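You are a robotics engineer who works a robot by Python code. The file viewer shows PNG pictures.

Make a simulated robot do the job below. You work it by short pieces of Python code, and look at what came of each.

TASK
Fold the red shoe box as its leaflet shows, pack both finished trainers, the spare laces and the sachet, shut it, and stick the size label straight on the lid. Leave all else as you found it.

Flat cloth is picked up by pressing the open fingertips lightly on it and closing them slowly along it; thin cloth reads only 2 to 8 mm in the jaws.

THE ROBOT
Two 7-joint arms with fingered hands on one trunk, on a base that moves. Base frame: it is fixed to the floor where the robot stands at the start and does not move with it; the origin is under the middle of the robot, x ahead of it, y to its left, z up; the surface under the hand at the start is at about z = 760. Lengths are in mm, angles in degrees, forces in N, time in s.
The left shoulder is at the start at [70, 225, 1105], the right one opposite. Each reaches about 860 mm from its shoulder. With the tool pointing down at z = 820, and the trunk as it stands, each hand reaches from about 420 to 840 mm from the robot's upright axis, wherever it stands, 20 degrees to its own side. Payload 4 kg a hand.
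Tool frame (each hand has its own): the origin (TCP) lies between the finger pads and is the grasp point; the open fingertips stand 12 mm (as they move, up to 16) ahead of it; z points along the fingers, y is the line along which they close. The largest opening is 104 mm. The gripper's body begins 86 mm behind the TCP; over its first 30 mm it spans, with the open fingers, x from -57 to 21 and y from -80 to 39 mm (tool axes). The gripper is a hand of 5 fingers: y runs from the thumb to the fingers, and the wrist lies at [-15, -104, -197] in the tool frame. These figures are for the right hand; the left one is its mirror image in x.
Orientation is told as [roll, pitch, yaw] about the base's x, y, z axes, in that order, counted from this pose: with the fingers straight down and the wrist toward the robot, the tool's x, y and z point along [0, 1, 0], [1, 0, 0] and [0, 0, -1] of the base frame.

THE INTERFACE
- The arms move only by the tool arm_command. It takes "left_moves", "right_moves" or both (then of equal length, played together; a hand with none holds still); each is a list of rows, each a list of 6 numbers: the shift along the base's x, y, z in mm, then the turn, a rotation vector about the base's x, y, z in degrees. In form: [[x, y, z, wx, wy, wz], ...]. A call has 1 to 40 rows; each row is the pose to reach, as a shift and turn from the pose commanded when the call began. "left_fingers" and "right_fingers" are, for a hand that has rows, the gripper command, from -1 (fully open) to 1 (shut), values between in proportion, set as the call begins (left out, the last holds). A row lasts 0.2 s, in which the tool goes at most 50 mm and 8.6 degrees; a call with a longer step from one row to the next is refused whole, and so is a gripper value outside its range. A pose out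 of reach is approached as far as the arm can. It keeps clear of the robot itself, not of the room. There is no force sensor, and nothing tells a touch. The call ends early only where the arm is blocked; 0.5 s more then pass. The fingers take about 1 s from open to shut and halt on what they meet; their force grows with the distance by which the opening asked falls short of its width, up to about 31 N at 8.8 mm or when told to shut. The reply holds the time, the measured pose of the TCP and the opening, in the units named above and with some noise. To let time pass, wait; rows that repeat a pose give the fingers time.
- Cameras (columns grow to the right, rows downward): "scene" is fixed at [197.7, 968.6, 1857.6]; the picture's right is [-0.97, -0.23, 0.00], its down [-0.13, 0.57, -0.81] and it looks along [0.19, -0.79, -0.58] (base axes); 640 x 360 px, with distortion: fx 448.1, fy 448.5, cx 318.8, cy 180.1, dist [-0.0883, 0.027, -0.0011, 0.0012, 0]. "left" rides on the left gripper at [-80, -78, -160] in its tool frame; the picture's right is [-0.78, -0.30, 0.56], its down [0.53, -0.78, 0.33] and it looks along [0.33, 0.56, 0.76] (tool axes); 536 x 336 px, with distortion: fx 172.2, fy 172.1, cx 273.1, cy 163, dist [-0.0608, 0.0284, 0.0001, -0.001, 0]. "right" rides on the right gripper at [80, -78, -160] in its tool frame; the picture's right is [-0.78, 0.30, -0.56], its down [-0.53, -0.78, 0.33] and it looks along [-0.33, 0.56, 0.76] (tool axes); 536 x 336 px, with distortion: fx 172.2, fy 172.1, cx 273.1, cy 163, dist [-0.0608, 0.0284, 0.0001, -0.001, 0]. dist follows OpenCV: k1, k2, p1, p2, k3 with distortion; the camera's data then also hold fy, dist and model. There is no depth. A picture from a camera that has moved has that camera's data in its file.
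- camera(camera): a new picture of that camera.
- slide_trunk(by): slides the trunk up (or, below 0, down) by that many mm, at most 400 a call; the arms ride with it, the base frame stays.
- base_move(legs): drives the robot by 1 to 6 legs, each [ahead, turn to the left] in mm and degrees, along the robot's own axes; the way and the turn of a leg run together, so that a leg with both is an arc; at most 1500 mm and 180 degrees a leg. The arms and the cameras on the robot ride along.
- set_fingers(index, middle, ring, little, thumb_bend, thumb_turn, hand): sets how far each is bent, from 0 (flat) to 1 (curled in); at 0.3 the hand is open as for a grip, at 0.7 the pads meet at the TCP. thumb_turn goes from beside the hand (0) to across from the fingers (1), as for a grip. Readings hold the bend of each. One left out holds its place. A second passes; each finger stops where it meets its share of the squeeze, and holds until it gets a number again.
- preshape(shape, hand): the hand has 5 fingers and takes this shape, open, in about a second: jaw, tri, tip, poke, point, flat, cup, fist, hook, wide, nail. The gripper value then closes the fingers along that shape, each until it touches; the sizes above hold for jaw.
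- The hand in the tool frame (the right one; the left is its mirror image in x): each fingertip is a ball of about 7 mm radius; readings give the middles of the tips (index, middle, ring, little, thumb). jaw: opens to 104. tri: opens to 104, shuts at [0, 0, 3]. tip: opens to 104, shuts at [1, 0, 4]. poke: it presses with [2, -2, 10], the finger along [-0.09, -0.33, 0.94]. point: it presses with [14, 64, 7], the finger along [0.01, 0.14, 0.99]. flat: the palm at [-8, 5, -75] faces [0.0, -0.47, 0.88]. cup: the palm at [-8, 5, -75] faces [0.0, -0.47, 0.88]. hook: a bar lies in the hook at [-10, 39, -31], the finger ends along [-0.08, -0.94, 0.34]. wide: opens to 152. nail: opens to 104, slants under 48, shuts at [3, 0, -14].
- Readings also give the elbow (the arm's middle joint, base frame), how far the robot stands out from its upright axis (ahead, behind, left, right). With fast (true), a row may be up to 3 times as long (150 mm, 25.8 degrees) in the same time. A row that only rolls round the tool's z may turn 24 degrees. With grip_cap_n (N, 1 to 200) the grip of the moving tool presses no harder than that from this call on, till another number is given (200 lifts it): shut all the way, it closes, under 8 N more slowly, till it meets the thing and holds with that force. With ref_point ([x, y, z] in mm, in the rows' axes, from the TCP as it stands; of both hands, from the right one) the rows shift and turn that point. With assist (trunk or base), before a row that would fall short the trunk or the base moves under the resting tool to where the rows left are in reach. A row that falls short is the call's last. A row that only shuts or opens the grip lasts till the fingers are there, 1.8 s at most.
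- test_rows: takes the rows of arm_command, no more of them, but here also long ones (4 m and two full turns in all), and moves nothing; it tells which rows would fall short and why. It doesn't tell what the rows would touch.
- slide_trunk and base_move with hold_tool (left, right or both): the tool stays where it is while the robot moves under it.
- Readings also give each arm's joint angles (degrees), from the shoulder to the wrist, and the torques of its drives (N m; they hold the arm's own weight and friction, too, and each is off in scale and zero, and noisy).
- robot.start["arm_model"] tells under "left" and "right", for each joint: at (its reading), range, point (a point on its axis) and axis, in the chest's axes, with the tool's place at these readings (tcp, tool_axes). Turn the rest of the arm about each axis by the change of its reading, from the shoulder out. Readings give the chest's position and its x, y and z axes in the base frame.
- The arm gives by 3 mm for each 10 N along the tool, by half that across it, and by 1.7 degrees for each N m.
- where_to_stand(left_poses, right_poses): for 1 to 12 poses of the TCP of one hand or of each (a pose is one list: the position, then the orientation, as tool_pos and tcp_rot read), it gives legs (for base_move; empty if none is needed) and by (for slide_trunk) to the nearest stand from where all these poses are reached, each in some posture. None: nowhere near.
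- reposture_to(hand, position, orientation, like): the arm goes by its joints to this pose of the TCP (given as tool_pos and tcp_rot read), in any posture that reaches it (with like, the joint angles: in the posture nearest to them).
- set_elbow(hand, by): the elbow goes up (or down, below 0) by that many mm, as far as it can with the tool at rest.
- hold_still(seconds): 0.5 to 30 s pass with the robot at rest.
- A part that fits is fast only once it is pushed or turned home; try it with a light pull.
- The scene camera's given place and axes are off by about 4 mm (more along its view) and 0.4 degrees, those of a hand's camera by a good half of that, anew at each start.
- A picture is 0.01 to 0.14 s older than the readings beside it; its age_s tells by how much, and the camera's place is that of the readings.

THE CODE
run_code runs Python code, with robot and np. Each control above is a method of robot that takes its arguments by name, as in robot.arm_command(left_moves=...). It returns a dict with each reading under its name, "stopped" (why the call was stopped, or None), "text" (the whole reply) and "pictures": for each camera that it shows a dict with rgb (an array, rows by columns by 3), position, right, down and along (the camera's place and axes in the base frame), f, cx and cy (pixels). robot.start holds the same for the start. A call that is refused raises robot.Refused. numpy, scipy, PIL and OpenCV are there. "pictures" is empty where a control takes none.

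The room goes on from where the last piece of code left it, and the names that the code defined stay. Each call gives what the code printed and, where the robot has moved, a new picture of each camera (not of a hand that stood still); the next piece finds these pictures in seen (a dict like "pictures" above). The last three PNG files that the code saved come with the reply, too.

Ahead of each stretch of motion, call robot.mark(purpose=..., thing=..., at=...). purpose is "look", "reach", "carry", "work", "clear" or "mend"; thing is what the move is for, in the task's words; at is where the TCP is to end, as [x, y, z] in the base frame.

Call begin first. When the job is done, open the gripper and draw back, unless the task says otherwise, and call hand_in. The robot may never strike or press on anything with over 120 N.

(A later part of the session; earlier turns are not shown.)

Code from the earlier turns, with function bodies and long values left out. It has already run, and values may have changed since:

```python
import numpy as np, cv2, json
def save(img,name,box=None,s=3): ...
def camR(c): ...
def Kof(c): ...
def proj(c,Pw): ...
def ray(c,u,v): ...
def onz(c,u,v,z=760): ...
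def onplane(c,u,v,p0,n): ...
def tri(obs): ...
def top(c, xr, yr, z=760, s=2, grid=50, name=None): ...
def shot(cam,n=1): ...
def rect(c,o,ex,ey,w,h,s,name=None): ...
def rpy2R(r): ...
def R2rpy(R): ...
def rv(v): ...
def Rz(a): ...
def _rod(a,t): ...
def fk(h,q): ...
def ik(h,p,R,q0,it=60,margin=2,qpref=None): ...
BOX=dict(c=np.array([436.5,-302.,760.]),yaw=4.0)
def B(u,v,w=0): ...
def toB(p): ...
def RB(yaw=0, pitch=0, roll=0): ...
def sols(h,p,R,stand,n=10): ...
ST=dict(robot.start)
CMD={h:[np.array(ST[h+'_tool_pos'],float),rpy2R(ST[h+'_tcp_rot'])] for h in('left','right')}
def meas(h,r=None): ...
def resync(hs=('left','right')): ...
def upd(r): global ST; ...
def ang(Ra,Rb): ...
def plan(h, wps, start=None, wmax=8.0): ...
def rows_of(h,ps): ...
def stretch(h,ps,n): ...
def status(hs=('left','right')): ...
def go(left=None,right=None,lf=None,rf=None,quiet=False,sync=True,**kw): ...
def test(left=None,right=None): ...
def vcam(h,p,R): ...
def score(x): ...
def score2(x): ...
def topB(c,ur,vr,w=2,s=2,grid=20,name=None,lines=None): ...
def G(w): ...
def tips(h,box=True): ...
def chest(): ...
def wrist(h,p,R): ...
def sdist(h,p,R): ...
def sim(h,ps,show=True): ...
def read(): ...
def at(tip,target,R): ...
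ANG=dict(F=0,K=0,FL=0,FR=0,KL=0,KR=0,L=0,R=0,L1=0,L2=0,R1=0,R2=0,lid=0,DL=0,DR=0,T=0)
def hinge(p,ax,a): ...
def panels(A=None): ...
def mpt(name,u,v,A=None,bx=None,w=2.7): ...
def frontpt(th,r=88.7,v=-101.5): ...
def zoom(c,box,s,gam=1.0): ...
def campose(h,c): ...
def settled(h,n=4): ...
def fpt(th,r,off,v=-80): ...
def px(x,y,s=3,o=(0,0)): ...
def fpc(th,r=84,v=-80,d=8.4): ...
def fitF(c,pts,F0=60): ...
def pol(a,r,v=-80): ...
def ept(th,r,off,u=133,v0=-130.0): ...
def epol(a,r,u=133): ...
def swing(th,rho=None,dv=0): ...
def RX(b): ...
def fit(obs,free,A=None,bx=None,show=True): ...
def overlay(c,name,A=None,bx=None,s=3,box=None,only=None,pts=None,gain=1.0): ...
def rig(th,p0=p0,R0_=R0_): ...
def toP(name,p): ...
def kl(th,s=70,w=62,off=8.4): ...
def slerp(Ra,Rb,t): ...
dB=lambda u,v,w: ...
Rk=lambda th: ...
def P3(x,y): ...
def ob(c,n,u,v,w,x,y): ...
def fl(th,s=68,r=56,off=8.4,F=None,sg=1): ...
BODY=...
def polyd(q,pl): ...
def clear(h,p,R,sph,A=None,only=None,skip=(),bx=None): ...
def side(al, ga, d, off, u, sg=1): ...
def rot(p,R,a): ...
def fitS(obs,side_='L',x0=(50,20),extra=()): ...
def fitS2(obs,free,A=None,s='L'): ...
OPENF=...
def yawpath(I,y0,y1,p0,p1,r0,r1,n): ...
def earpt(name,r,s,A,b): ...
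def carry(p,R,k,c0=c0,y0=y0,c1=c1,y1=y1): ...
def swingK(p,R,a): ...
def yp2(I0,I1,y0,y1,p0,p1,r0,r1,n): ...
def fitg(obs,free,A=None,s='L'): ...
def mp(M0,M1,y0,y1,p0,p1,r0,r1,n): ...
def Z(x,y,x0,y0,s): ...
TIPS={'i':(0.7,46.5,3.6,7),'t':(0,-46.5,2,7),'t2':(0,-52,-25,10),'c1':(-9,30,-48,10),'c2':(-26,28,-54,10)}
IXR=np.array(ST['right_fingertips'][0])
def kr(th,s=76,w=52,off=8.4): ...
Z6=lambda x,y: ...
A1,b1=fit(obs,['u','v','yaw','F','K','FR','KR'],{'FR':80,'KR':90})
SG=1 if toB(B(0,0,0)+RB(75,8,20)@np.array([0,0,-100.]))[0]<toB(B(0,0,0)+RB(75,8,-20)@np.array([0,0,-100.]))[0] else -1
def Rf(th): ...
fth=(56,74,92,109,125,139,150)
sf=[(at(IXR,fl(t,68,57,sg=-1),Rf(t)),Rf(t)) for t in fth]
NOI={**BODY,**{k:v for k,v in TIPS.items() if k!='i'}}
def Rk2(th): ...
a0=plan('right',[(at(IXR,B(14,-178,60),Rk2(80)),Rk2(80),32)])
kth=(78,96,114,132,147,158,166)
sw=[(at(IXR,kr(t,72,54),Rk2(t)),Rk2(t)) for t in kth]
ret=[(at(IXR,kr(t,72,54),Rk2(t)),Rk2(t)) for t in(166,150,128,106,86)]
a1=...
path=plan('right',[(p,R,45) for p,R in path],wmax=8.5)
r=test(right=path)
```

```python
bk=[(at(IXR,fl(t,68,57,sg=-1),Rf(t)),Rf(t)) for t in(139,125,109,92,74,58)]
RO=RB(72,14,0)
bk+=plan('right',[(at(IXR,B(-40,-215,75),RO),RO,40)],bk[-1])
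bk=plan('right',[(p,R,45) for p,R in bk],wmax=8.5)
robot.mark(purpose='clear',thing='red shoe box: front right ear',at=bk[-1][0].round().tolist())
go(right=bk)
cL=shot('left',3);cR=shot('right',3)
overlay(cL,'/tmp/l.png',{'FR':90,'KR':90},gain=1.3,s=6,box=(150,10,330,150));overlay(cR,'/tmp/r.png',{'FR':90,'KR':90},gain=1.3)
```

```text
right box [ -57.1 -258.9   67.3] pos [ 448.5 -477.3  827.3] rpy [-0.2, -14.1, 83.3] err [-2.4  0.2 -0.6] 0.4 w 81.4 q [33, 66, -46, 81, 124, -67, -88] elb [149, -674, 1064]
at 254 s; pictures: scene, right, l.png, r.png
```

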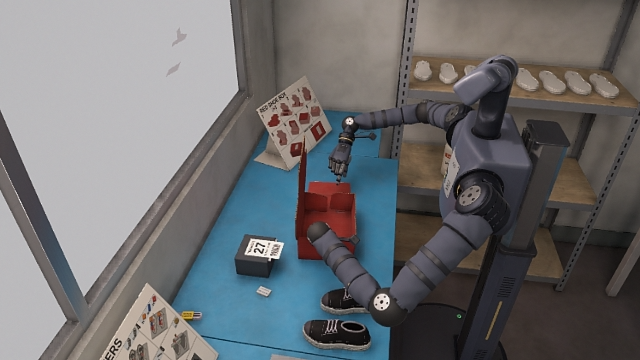

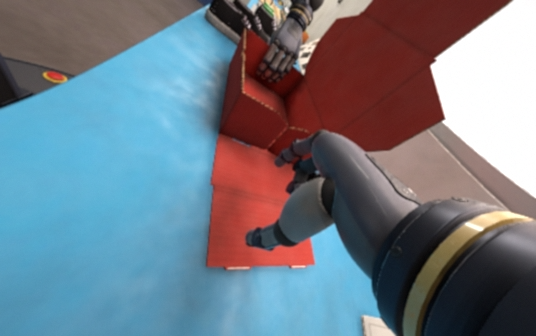

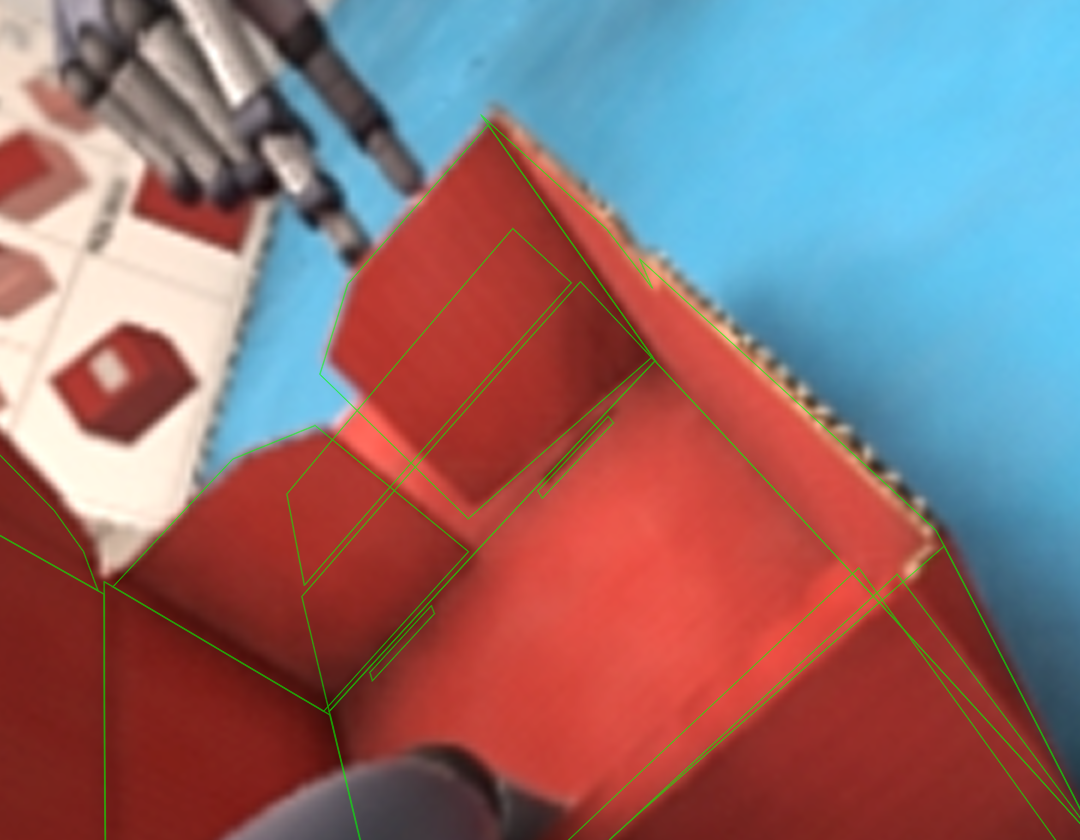

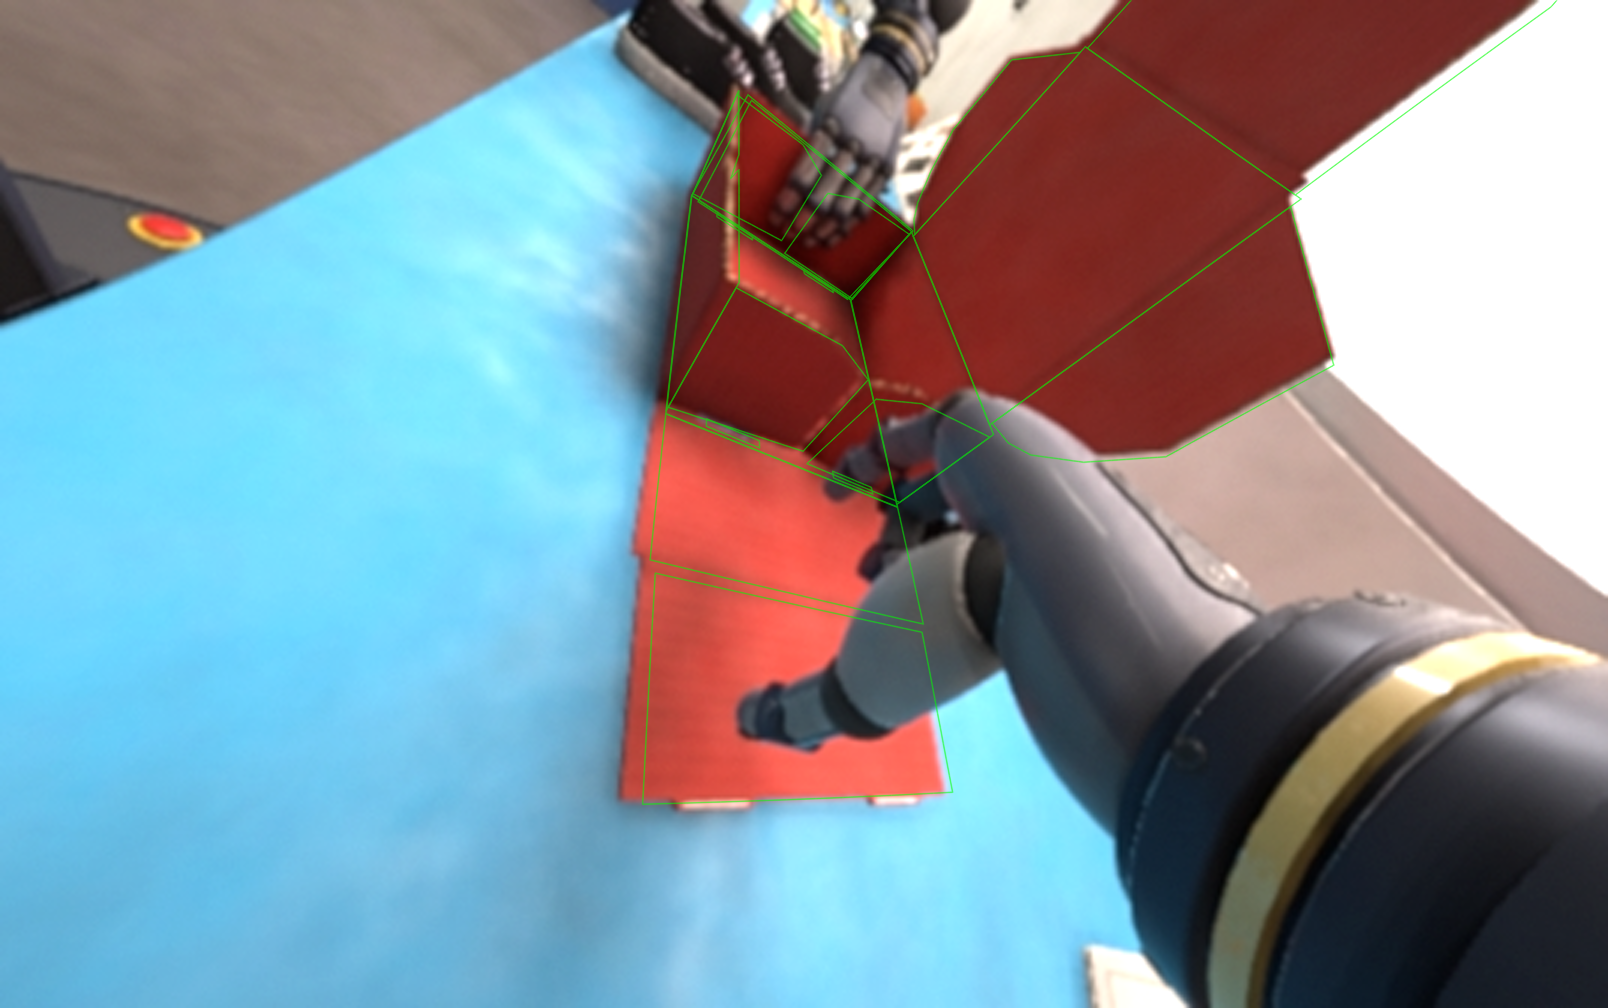

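```python
obs=[(cL,'F',-183,-130.5,2)+Z6(494,108),(cL,'K',183,-124,2.7)+Z6(107,577),(cL,'FR',-165,-218,2)+Z6(329,358),(cL,'KR',97,-218,2)+Z6(472,550),(cL,'KR',165,-218,2)+Z6(322,428),(cL,'F',-183,131,0)+Z6(948,535),
ob(cR,'R2',-86,-322,1.4,621,799),ob(cR,'R2',86,-322,1.4,944,792),ob(cR,'R',-92,-225,1.4,634,552),ob(cR,'F',-183,131,1.4,735,90),ob(cR,'DR',328,-204,2.7,1333,357),ob(cR,'FR',-97,-218,1.4,803,450),ob(cR,'F',-183,-130.5,1.4,733,280),ob(cR,'base',-92,-133,1.4,659,402)]
A1,b1=fit(obs,['u','v','w','yaw','rx','F','K','FR','KR'],{'FR':90,'KR':90})
BOX.update(c=np.r_[b1['c'][:2],760.],yaw=b1['yaw']);ANG.update({k:A1[k] for k in('F','K','FR','KR')})
cA,yA=BOX['c'].copy(),BOX['yaw'];cB,yB=np.array([402,-188,760.]),0.
pl,Rl=CMD['left'];print(toB(pl))
def carry2(p,R,k):
    a=(yB-yA)*k;g0=cA+Rz(yA)@[0,133,0];g1=cB+Rz(yB)@[0,133,0];return (g0+(g1-g0)*k+Rz(a)@(p-g0),Rz(a)@R)
Lp=[carry2(pl+np.array([0,0,6*min(1,4*k)]),Rl,k) for k in np.linspace(0,1,6)[1:]]
BOX.update(c=cB.copy(),yaw=yB)
def tilt(p,R,a):
    Q=rv(dB(-1,0,0)*a);P=B(0,134,0);return P+Q@(p-P),Q@R
pf=Lp[-1][0]+np.array([0,0,-4]);Rf_=Lp[-1][1]
Lt=[tilt(pf,Rf_,a) for a in(2.5,5,7.5)]
print(toB(tilt(B(0,-322,0),Rl,7.5)[0]))
TB=np.array([0,-13.3,2.9]);FTR=np.array([-10,59,3.8])
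RU=RB(82,30,0)
Rp=plan('right',[(at(TB,B(-5,-345,62),RB(80,24,0)),RB(80,24,0),22),(at(TB,B(-5,-352,30),RU),RU,16)])
print(len(Rp),len(Lp+Lt),[wrist('right',*q).round() for q in Rp[-1:]],(Rp[-1][0]+Rp[-1][1]@[80,-78,-160]).round())
o=sim('right',Rp);o=sim('left',Lp+Lt,show=False);print(o[-1]);r=test(Lp+Lt,Rp)
BOX.update(c=cA.copy(),yaw=yA)
```

```text
{'u': -1.9, 'v': 0.4, 'w': 0.3, 'yaw': -1.0, 'rx': -0.0, 'F': 85.4, 'K': 90.8, 'FR': 88.2, 'KR': 94.1} c [ 450.7 -212.2  760.3] yaw 10.5 res [-0.8 -0.5  0.7  0.1 -0.4  0.6  1.   0.3  0.1 -0.6  0.4  0.   0.4 -0.4
  0.1  0.8  1.3 -0.1  1.4 -0.2  0.1  0.7 -1.8  0.3 -0.6 -2.  -0.   1.8]
[-16.28552297 148.39332433  27.        ]
[   0.         -318.09885679   59.51994365]
6 8 [array([ 387., -719.,  918.])] [ 299. -665.  899.]
(513, 0, [30, 68, -44, 81, 129, -67, -91], [135, -682, 1070])
(512, 0, [26, 70, -42, 81, 134, -67, -95], [122, -689, 1077])
(512, 0, [21, 73, -41, 81, 139, -67, -100], [110, -695, 1085])
(514, 0, [17, 75, -39, 81, 145, -67, -105], [99, -700, 1093])
(532, 0, [17, 72, -39, 75, 146, -71, -109], [104, -693, 1075])
(552, 0, [18, 68, -39, 68, 147, -76, -112], [111, -684, 1056])
(552, 0, [18, 68, -39, 68, 147, -76, -112], [111, -684, 1056])
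(464, 0, [40, 41, -58, 95, 94, -66, -67], [164, 275, 989])
every row is in reach
left fingertips at the last pose, as now bent (base frame): [[377.0, -64.0, 789.0], [394.0, -66.0, 789.0], [410.0, -67.0, 792.0], [424.0, -75.0, 805.0], [384.0, -47.0, 791.0]]
right fingertips at the last pose, as now bent (base frame): [[404.0, -487.0, 819.0], [403.0, -557.0, 838.0], [418.0, -566.0, 843.0], [429.0, -572.0, 849.0], [393.0, -569.0, 772.0]]
at 254 s; pictures: scene
```

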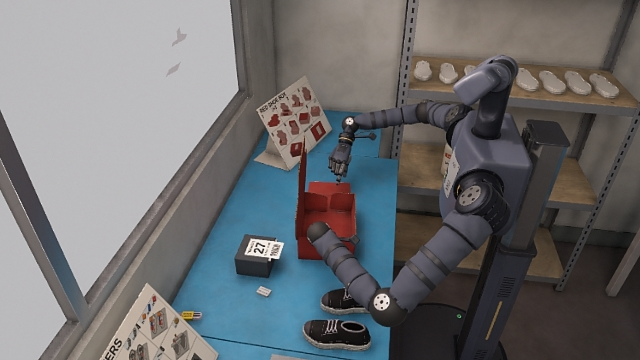

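```python
BOX.update(c=cB.copy(),yaw=yB)
RU=RB(82,37,0)
Rp=plan('right',[(at(TB,B(-5,-345,60),RB(80,28,0)),RB(80,28,0),22),(at(TB,B(-5,-350,34),RU),RU,16)])
robot.mark(purpose='reach',thing='red shoe box: right side wall',at=Rp[-1][0].round().tolist())
upd(robot.preshape(shape='jaw',hand='right'))
upd(robot.set_fingers(thumb_bend=0.66,thumb_turn=1,hand='right'))
go(Lp+Lt,Rp,sync=False)
print(ST['right_fingertips'],ST['right_bend'],tips('right'),ST['left_fingertips'])
bT=dict(BOX);bT['rx']=-7.5;bT['c']=tilt(BOX['c'],Rl,7.5)[0]
cL=shot('left',3);cR=shot('right',3)
overlay(cL,'/tmp/l.png',bx=bT,gain=1.3);overlay(cR,'/tmp/r.png',bx=bT,gain=1.3)
```

```text
left box [-17.8 152.5  30.5] pos [384.2 -35.5 790.5] rpy [0.9, -7.3, -96.3] err [-1.5  0.4  3.6] 0.4 w 15.7 q [40, 41, -57, 96, 93, -66, -65] elb [164, 279, 989]
right box [  -2.7 -342.4   43.2] pos [ 399.3 -530.4  803.2] rpy [-0.1, -37.0, 81.9] err [ 1.1 -1.2 -1.1] 0.2 w 57.0 q [16, 64, -34, 63, 149, -83, -114] elb [113, -674, 1036]
[[6.1, 57.8, 2.8], [-11.2, 58.5, 4.2], [-27.0, 59.0, 0.6], [-43.1, 57.2, -18.8], [-0.1, -12.3, 3.0]] [0.3, 0.3, 0.3, 0.3, 0.67, 1.0] [[  -2.  -294.2   75.7]
 [  15.3 -295.2   75.1]
 [  30.7 -299.2   78.3]
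 [  44.8 -314.5   92.7]
 [  -3.7 -350.4   33.4]] [[-6.6, 28.6, 2.2], [10.0, 28.2, 3.2], [27.2, 28.1, 0.2], [42.8, 29.9, -12.1], [-0.6, 9.7, 0.1]]
at 258 s; pictures: scene, right, left, l.png, r.png
```

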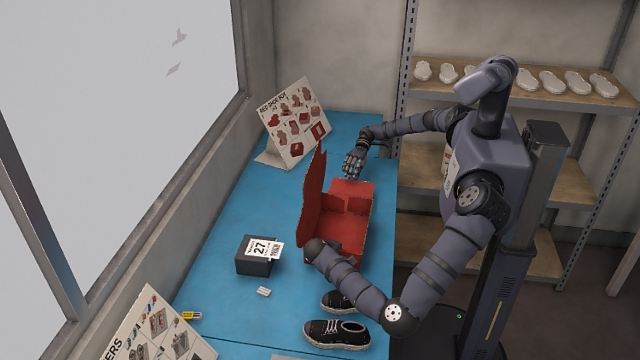

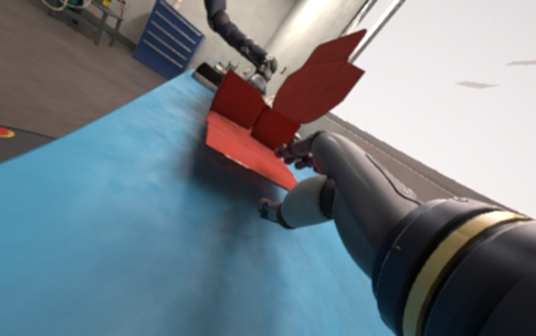

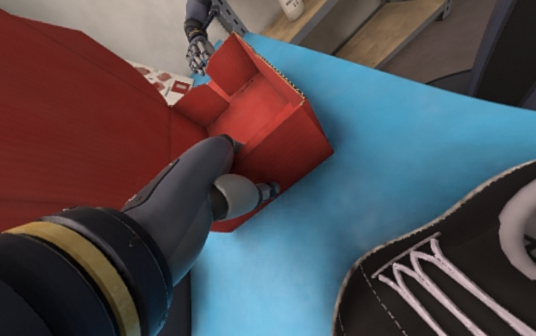

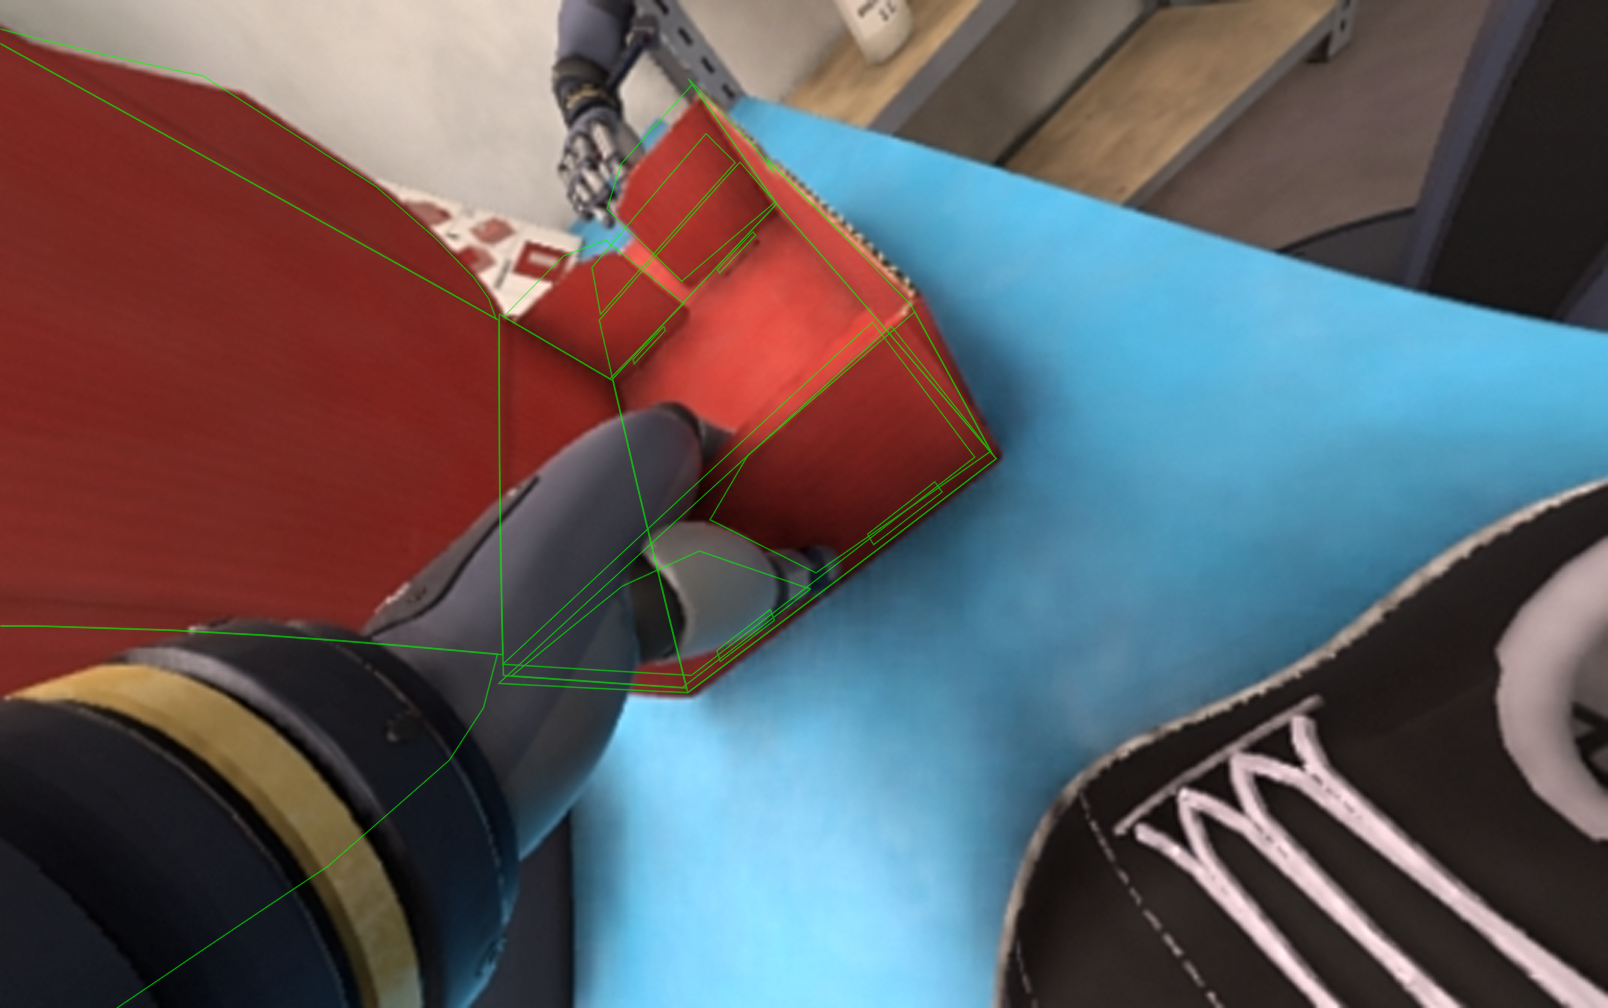

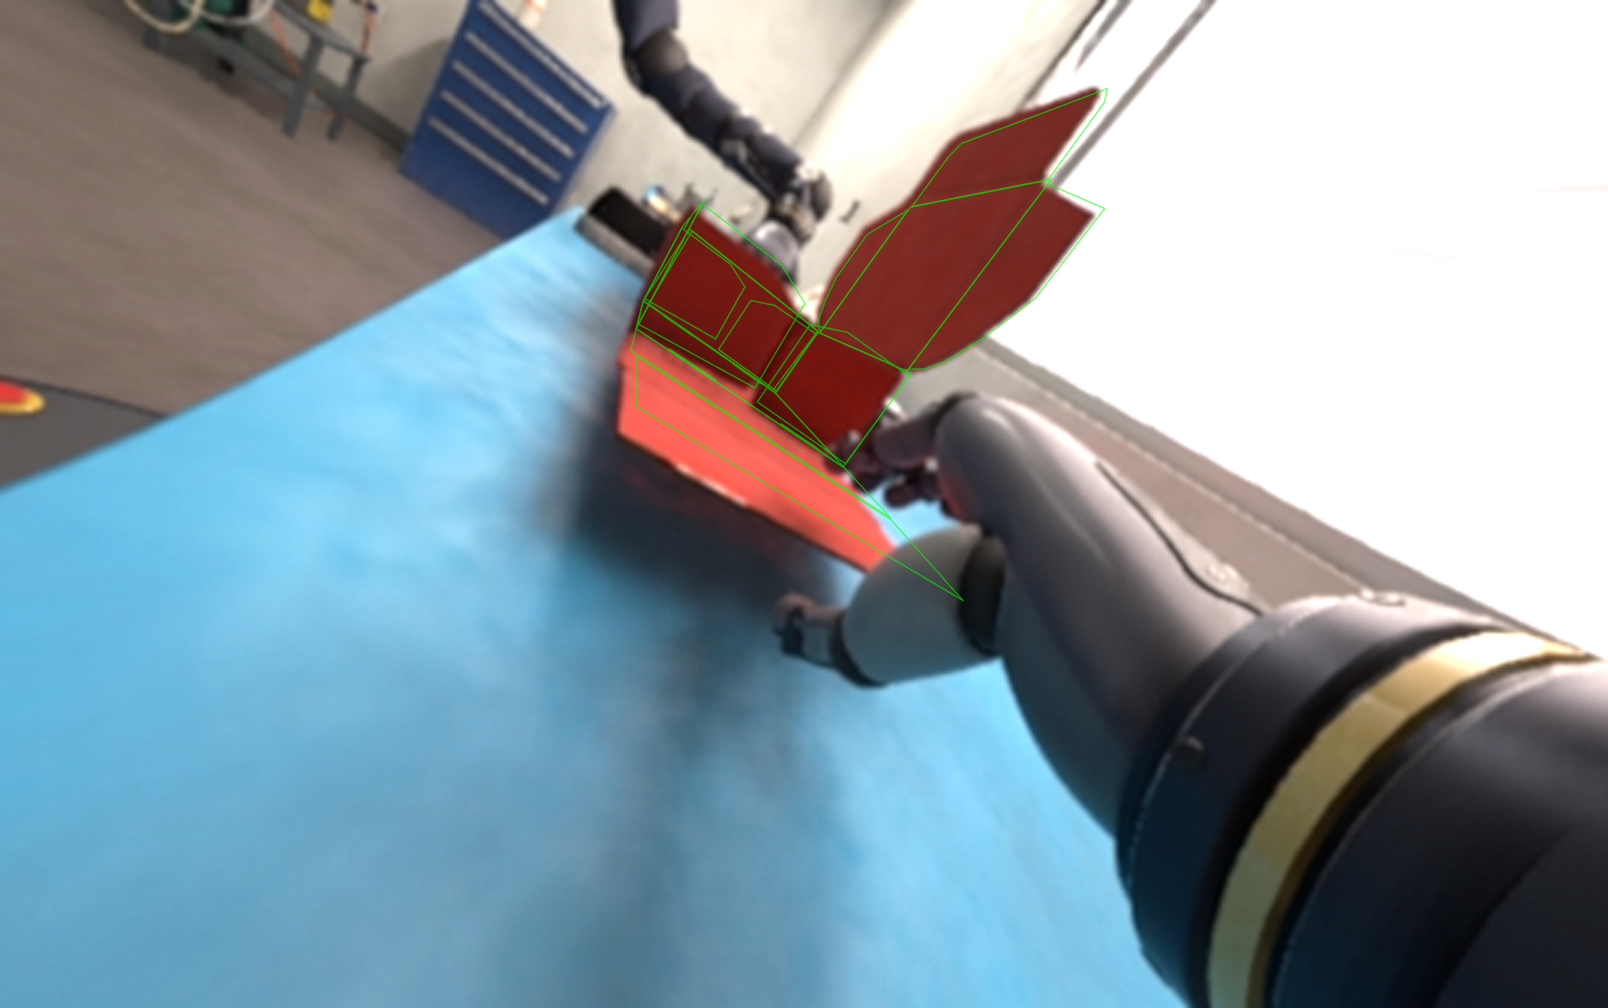

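```python
obs=[ob(cL,'base',-92,134,0,1002,457),ob(cL,'base',92,134,0,690,698),ob(cL,'F',-183,-130.5,2,704,96),ob(cL,'K',183,-124,2.7,508,319),ob(cL,'KR',97,-218,2,689,312),
ob(cR,'R2',-86,-322,1.4,616,431),ob(cR,'R2',-67,-324,1.4,678,465),ob(cR,'R2',-30,-324,1.4,745,503),ob(cR,'F',-183,-130.5,1.4,696,206),ob(cR,'DR',328,-204,2.7,1094,213),ob(cR,'R',-92,-225,1.4,618,357)]
A1,b1=fit(obs,['u','v','w','yaw','rx','R'],bx=bT)
W=lambda n,u,v,w=0:b1['c']+RX(b1)@(panels(A1)[n][0]@np.array([u,v,w,1]))[:3]
print(toB(W('R2',0,-322)).round(1),toB(W('R2',0,-300)).round(1),toB(W('base',0,134)).round(1),toB(W('base',0,-133)).round(1))
overlay(cR,'/tmp/r.png',A1,b1,gain=1.3,s=5,box=(170,20,400,240))
```

```text
{'u': -2.0, 'v': 3.4, 'w': -2.1, 'yaw': 0.3, 'rx': 2.2, 'R': 0.8} c [ 400.  -183.5  775.4] yaw 0.3 res [ 1.3  0.7  0.1  0.3 -2.1 -2.6  0.9  0.9  1.  -0.8  0.6 -0.4 -3.5 -1.8
  2.6  1.5  0.1  0.3  1.4  1.6  0.6  2. ]
[-2.000e-01 -3.158e+02  4.800e+01] [  -0.4 -293.9   45.7] [ -2.7 138.    2.9] [  -1.3 -127.9   27.7]
at 258 s; pictures: r.png
```

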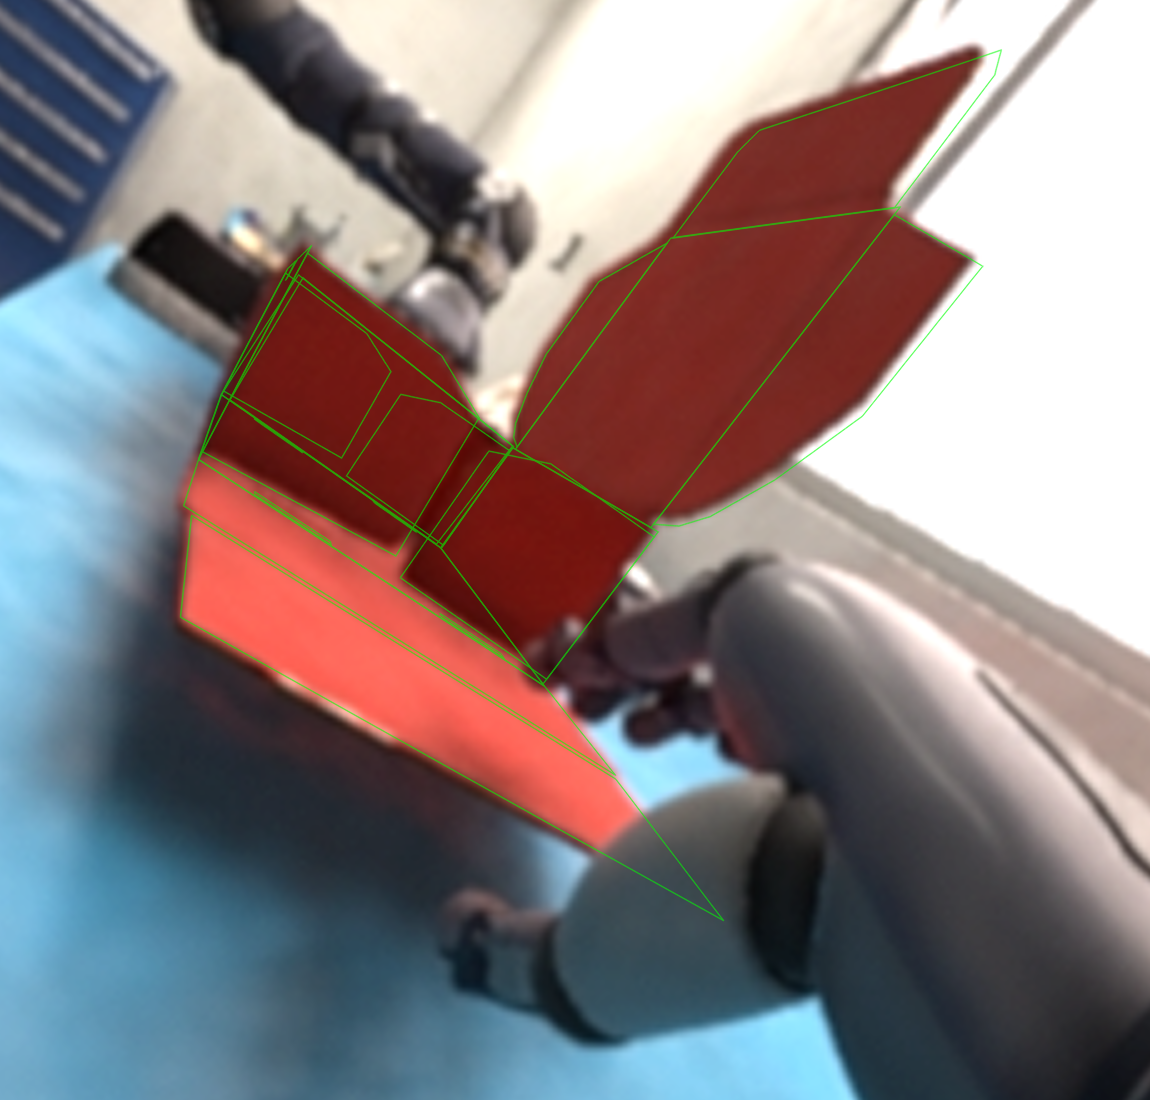

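```python
BOX.update(c=np.array([400.3,-184,760.]),yaw=0.3)
TB=np.array(ST['right_fingertips'][4])
ins=plan('right',[(at(TB,B(-4,-335,22),RU),RU,20),(at(TB,B(-4,-298,23),RU),RU,19)])
seq=[(11,4,37),(17,7,36),(24,10,35),(32,13,33),(40,17,30),(48,20,27),(56,24,24),(64,30,21),(72,37,18),(79,44,15),(85,52,12),(88,58,10)]
arc=[(at(TB,side(al,ga,70,8.4,-4,-1),RB(84,pt,0)),RB(84,pt,0)) for al,ga,pt in seq]
for (al,ga,pt),(p,R) in list(zip(seq,arc))[::2]+[(seq[-1],arc[-1])]:
    A={'R':al,'R1':ga/2,'R2':ga/2};B2={k:v for k,v in BODY.items() if k!='tm'};B2['tm']=(2,-35,-52,16);OF={k:v for k,v in OPENF.items() if k!='t1'}
    print(al,toB(p+R@TB).round(),clear('right',p,R,{**B2,**OF},A,only=['lid','DR','K','T']),clear('right',p,R,{**B2,**OF},A,only=['R','R2','KR','FR']))
pL0=(pf,Rf_)
Lb=[tuple(CMD['left'])]*(len(ins)+1)+[tilt(pf,Rf_,5),tilt(pf,Rf_,2.5),(pf+np.array([0,0,-1]),Rf_)]
r=test(right=ins+arc)
if 'every row is in reach' in r['text']:
    robot.mark(purpose='work',thing='red shoe box: right side wall up',at=arc[-1][0].round().tolist())
    go(Lb,ins+arc,sync=False);print(tips('right')[4])
    A1={'R':88,'R1':29,'R2':29,'FR':91,'KR':94}
    cL=shot('left',3);cR=shot('right',3)
    overlay(cL,'/tmp/l.png',A1,gain=1.3);overlay(cR,'/tmp/r.png',A1,gain=1.3)
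```

```text
11 [  -4. -299.   30.] (94, 'f4', 'DR') (19, 'tm', 'R2')
24 [  -4. -285.   74.] (64, 'f4', 'DR') (22, 'tm', 'R2')
40 [  -4. -253.  119.] (39, 'f4', 'DR') (27, 'tm', 'R2')
56 [  -4. -207.  151.] (38, 'f4', 'DR') (34, 'tm', 'R2')
72 [  -4. -147.  164.] (38, 'f4', 'lid') (39, 'f4', 'R2')
85 [ -4. -93. 153.] (35, 'k4', 'lid') (38, 'f4', 'R2')
88 [ -4. -80. 145.] (35, 'k4', 'lid') (39, 'f4', 'R2')
every row is in reach
right fingertips at the last pose, as now bent (base frame): [[397.0, -194.0, 917.0], [414.0, -194.0, 916.0], [430.0, -195.0, 919.0], [446.0, -203.0, 938.0], [396.0, -264.0, 905.0]]
left box [-13.3 148.2  32.6] pos [386.2 -35.9 792.6] rpy [0.3, -0.1, -96.3] err [0.5 3.7 4.6] 0.4 w 14.2 q [44, 40, -60, 98, 87, -69, -58] elb [179, 273, 997]
right box [ -2.7 -74.1 151.1] pos [ 398.  -258.1  911.1] rpy [-0.4, -8.9, 84.2] err [ 0.2 -5.5  1.2] 1.2 w 91.7 q [44, 53, -50, 115, 90, -61, -34] elb [206, -631, 1040]
[  -2.1 -121.7  141.8]
at 262 s; pictures: scene, right, left, l.png, r.png
```

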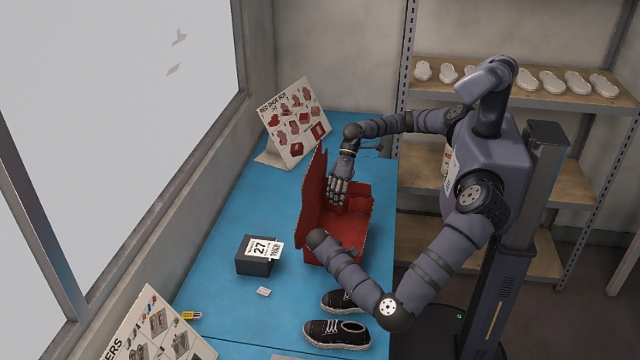

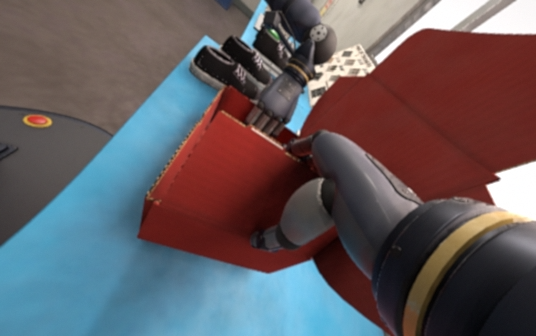

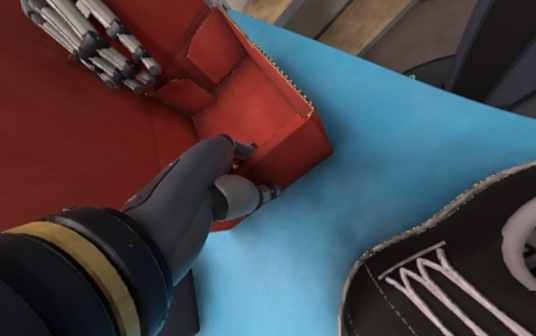

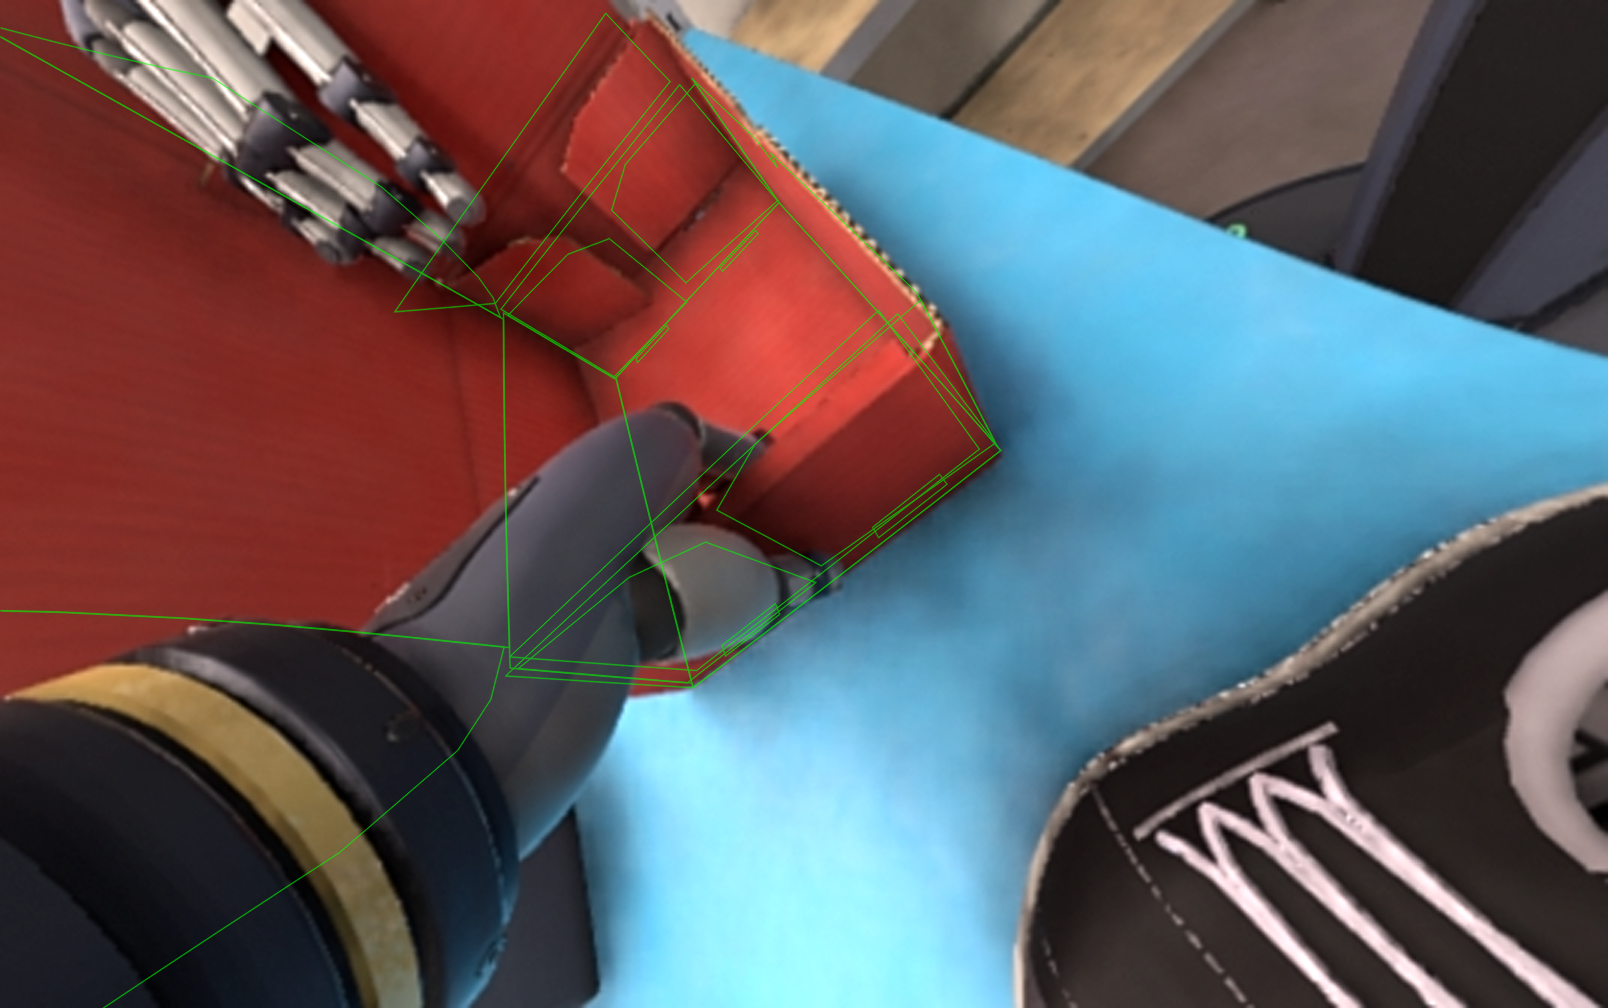

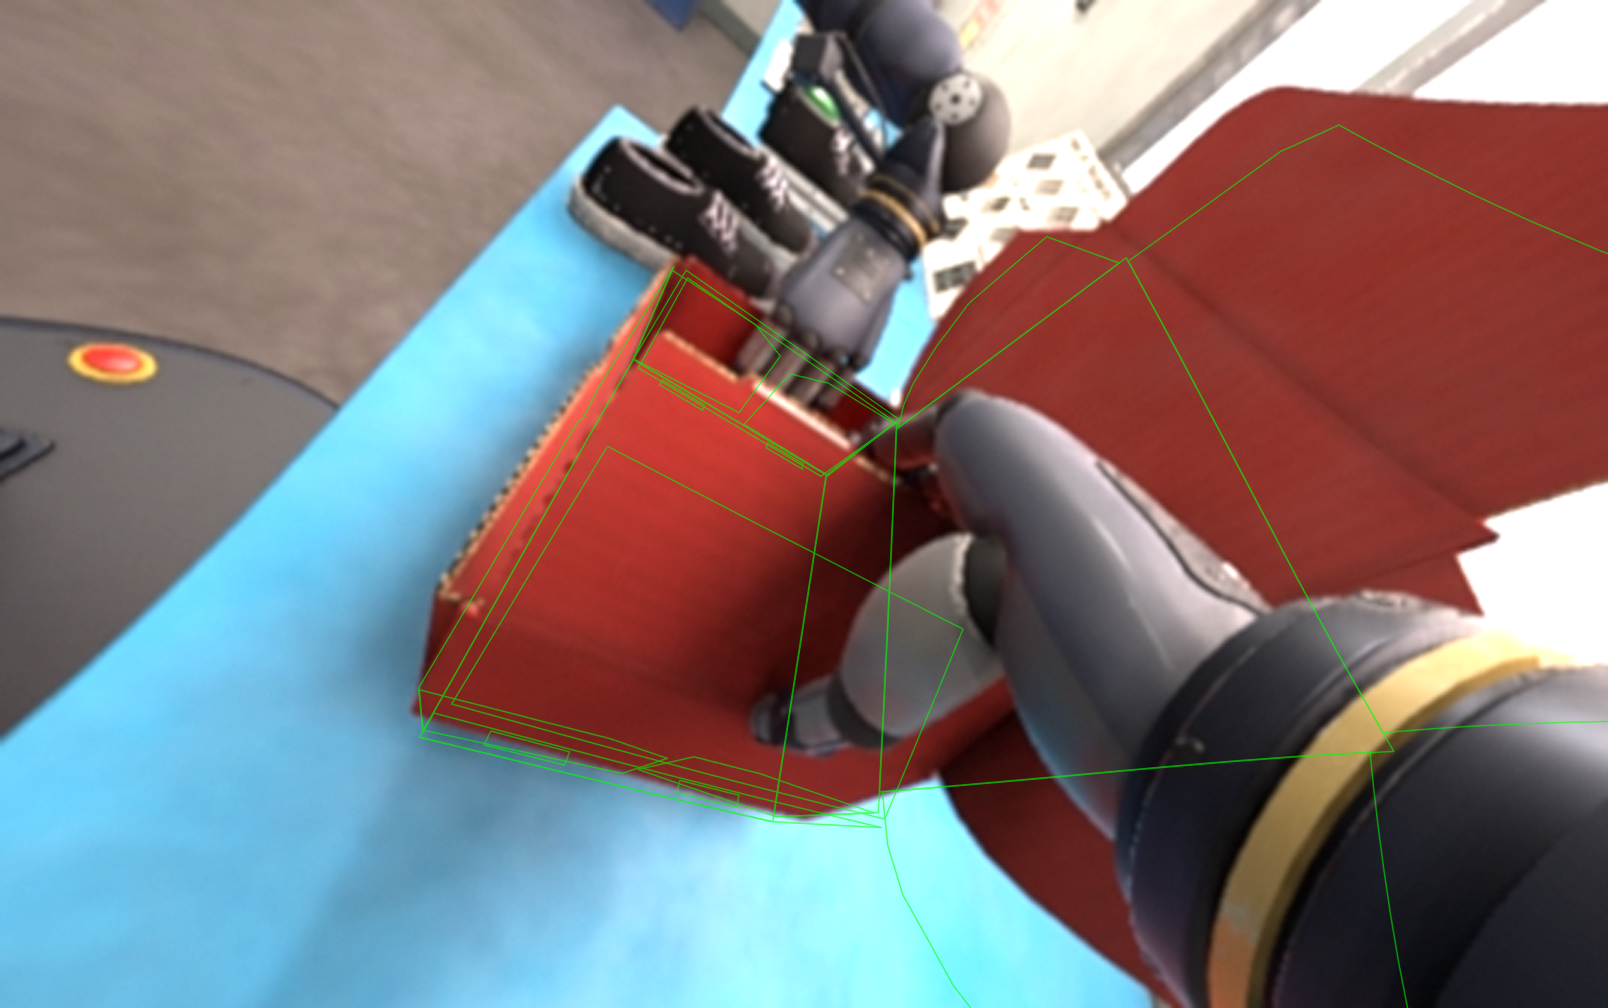

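```python
cL=shot('left',8);cR=shot('right',8);cS=shot('scene',8)
print(ST['right_fingertips'],ST['right_bend'],tips('right'),ST['right_joint torques'])
save(zoom(cL,(0,0,260,150),5,0.6),'/tmp/z1.png',None,1)
save(zoom(cR,(200,60,536,336),4,0.55),'/tmp/z2.png',None,1)
save(zoom(cS,(280,130,400,280),8,0.6),'/tmp/z3.png',None,1)
```

```text
[[6.1, 57.8, 2.8], [-11.2, 58.5, 4.2], [-27.0, 59.0, 0.6], [-43.1, 57.2, -18.8], [-5.6, -48.2, 1.9]] [0.3, 0.3, 0.3, 0.3, 0.42, 1.0] [[  -2.6  -16.2  157.2]
 [  14.7  -17.2  156.1]
 [  30.4  -18.9  159.8]
 [  45.7  -25.4  178.8]
 [  -2.1 -121.7  141.8]] [9.74, -1.21, 6.12, 4.19, 1.79, 2.69, 0.12]
at 262 s; pictures: z1.png, z2.png, z3.png
```

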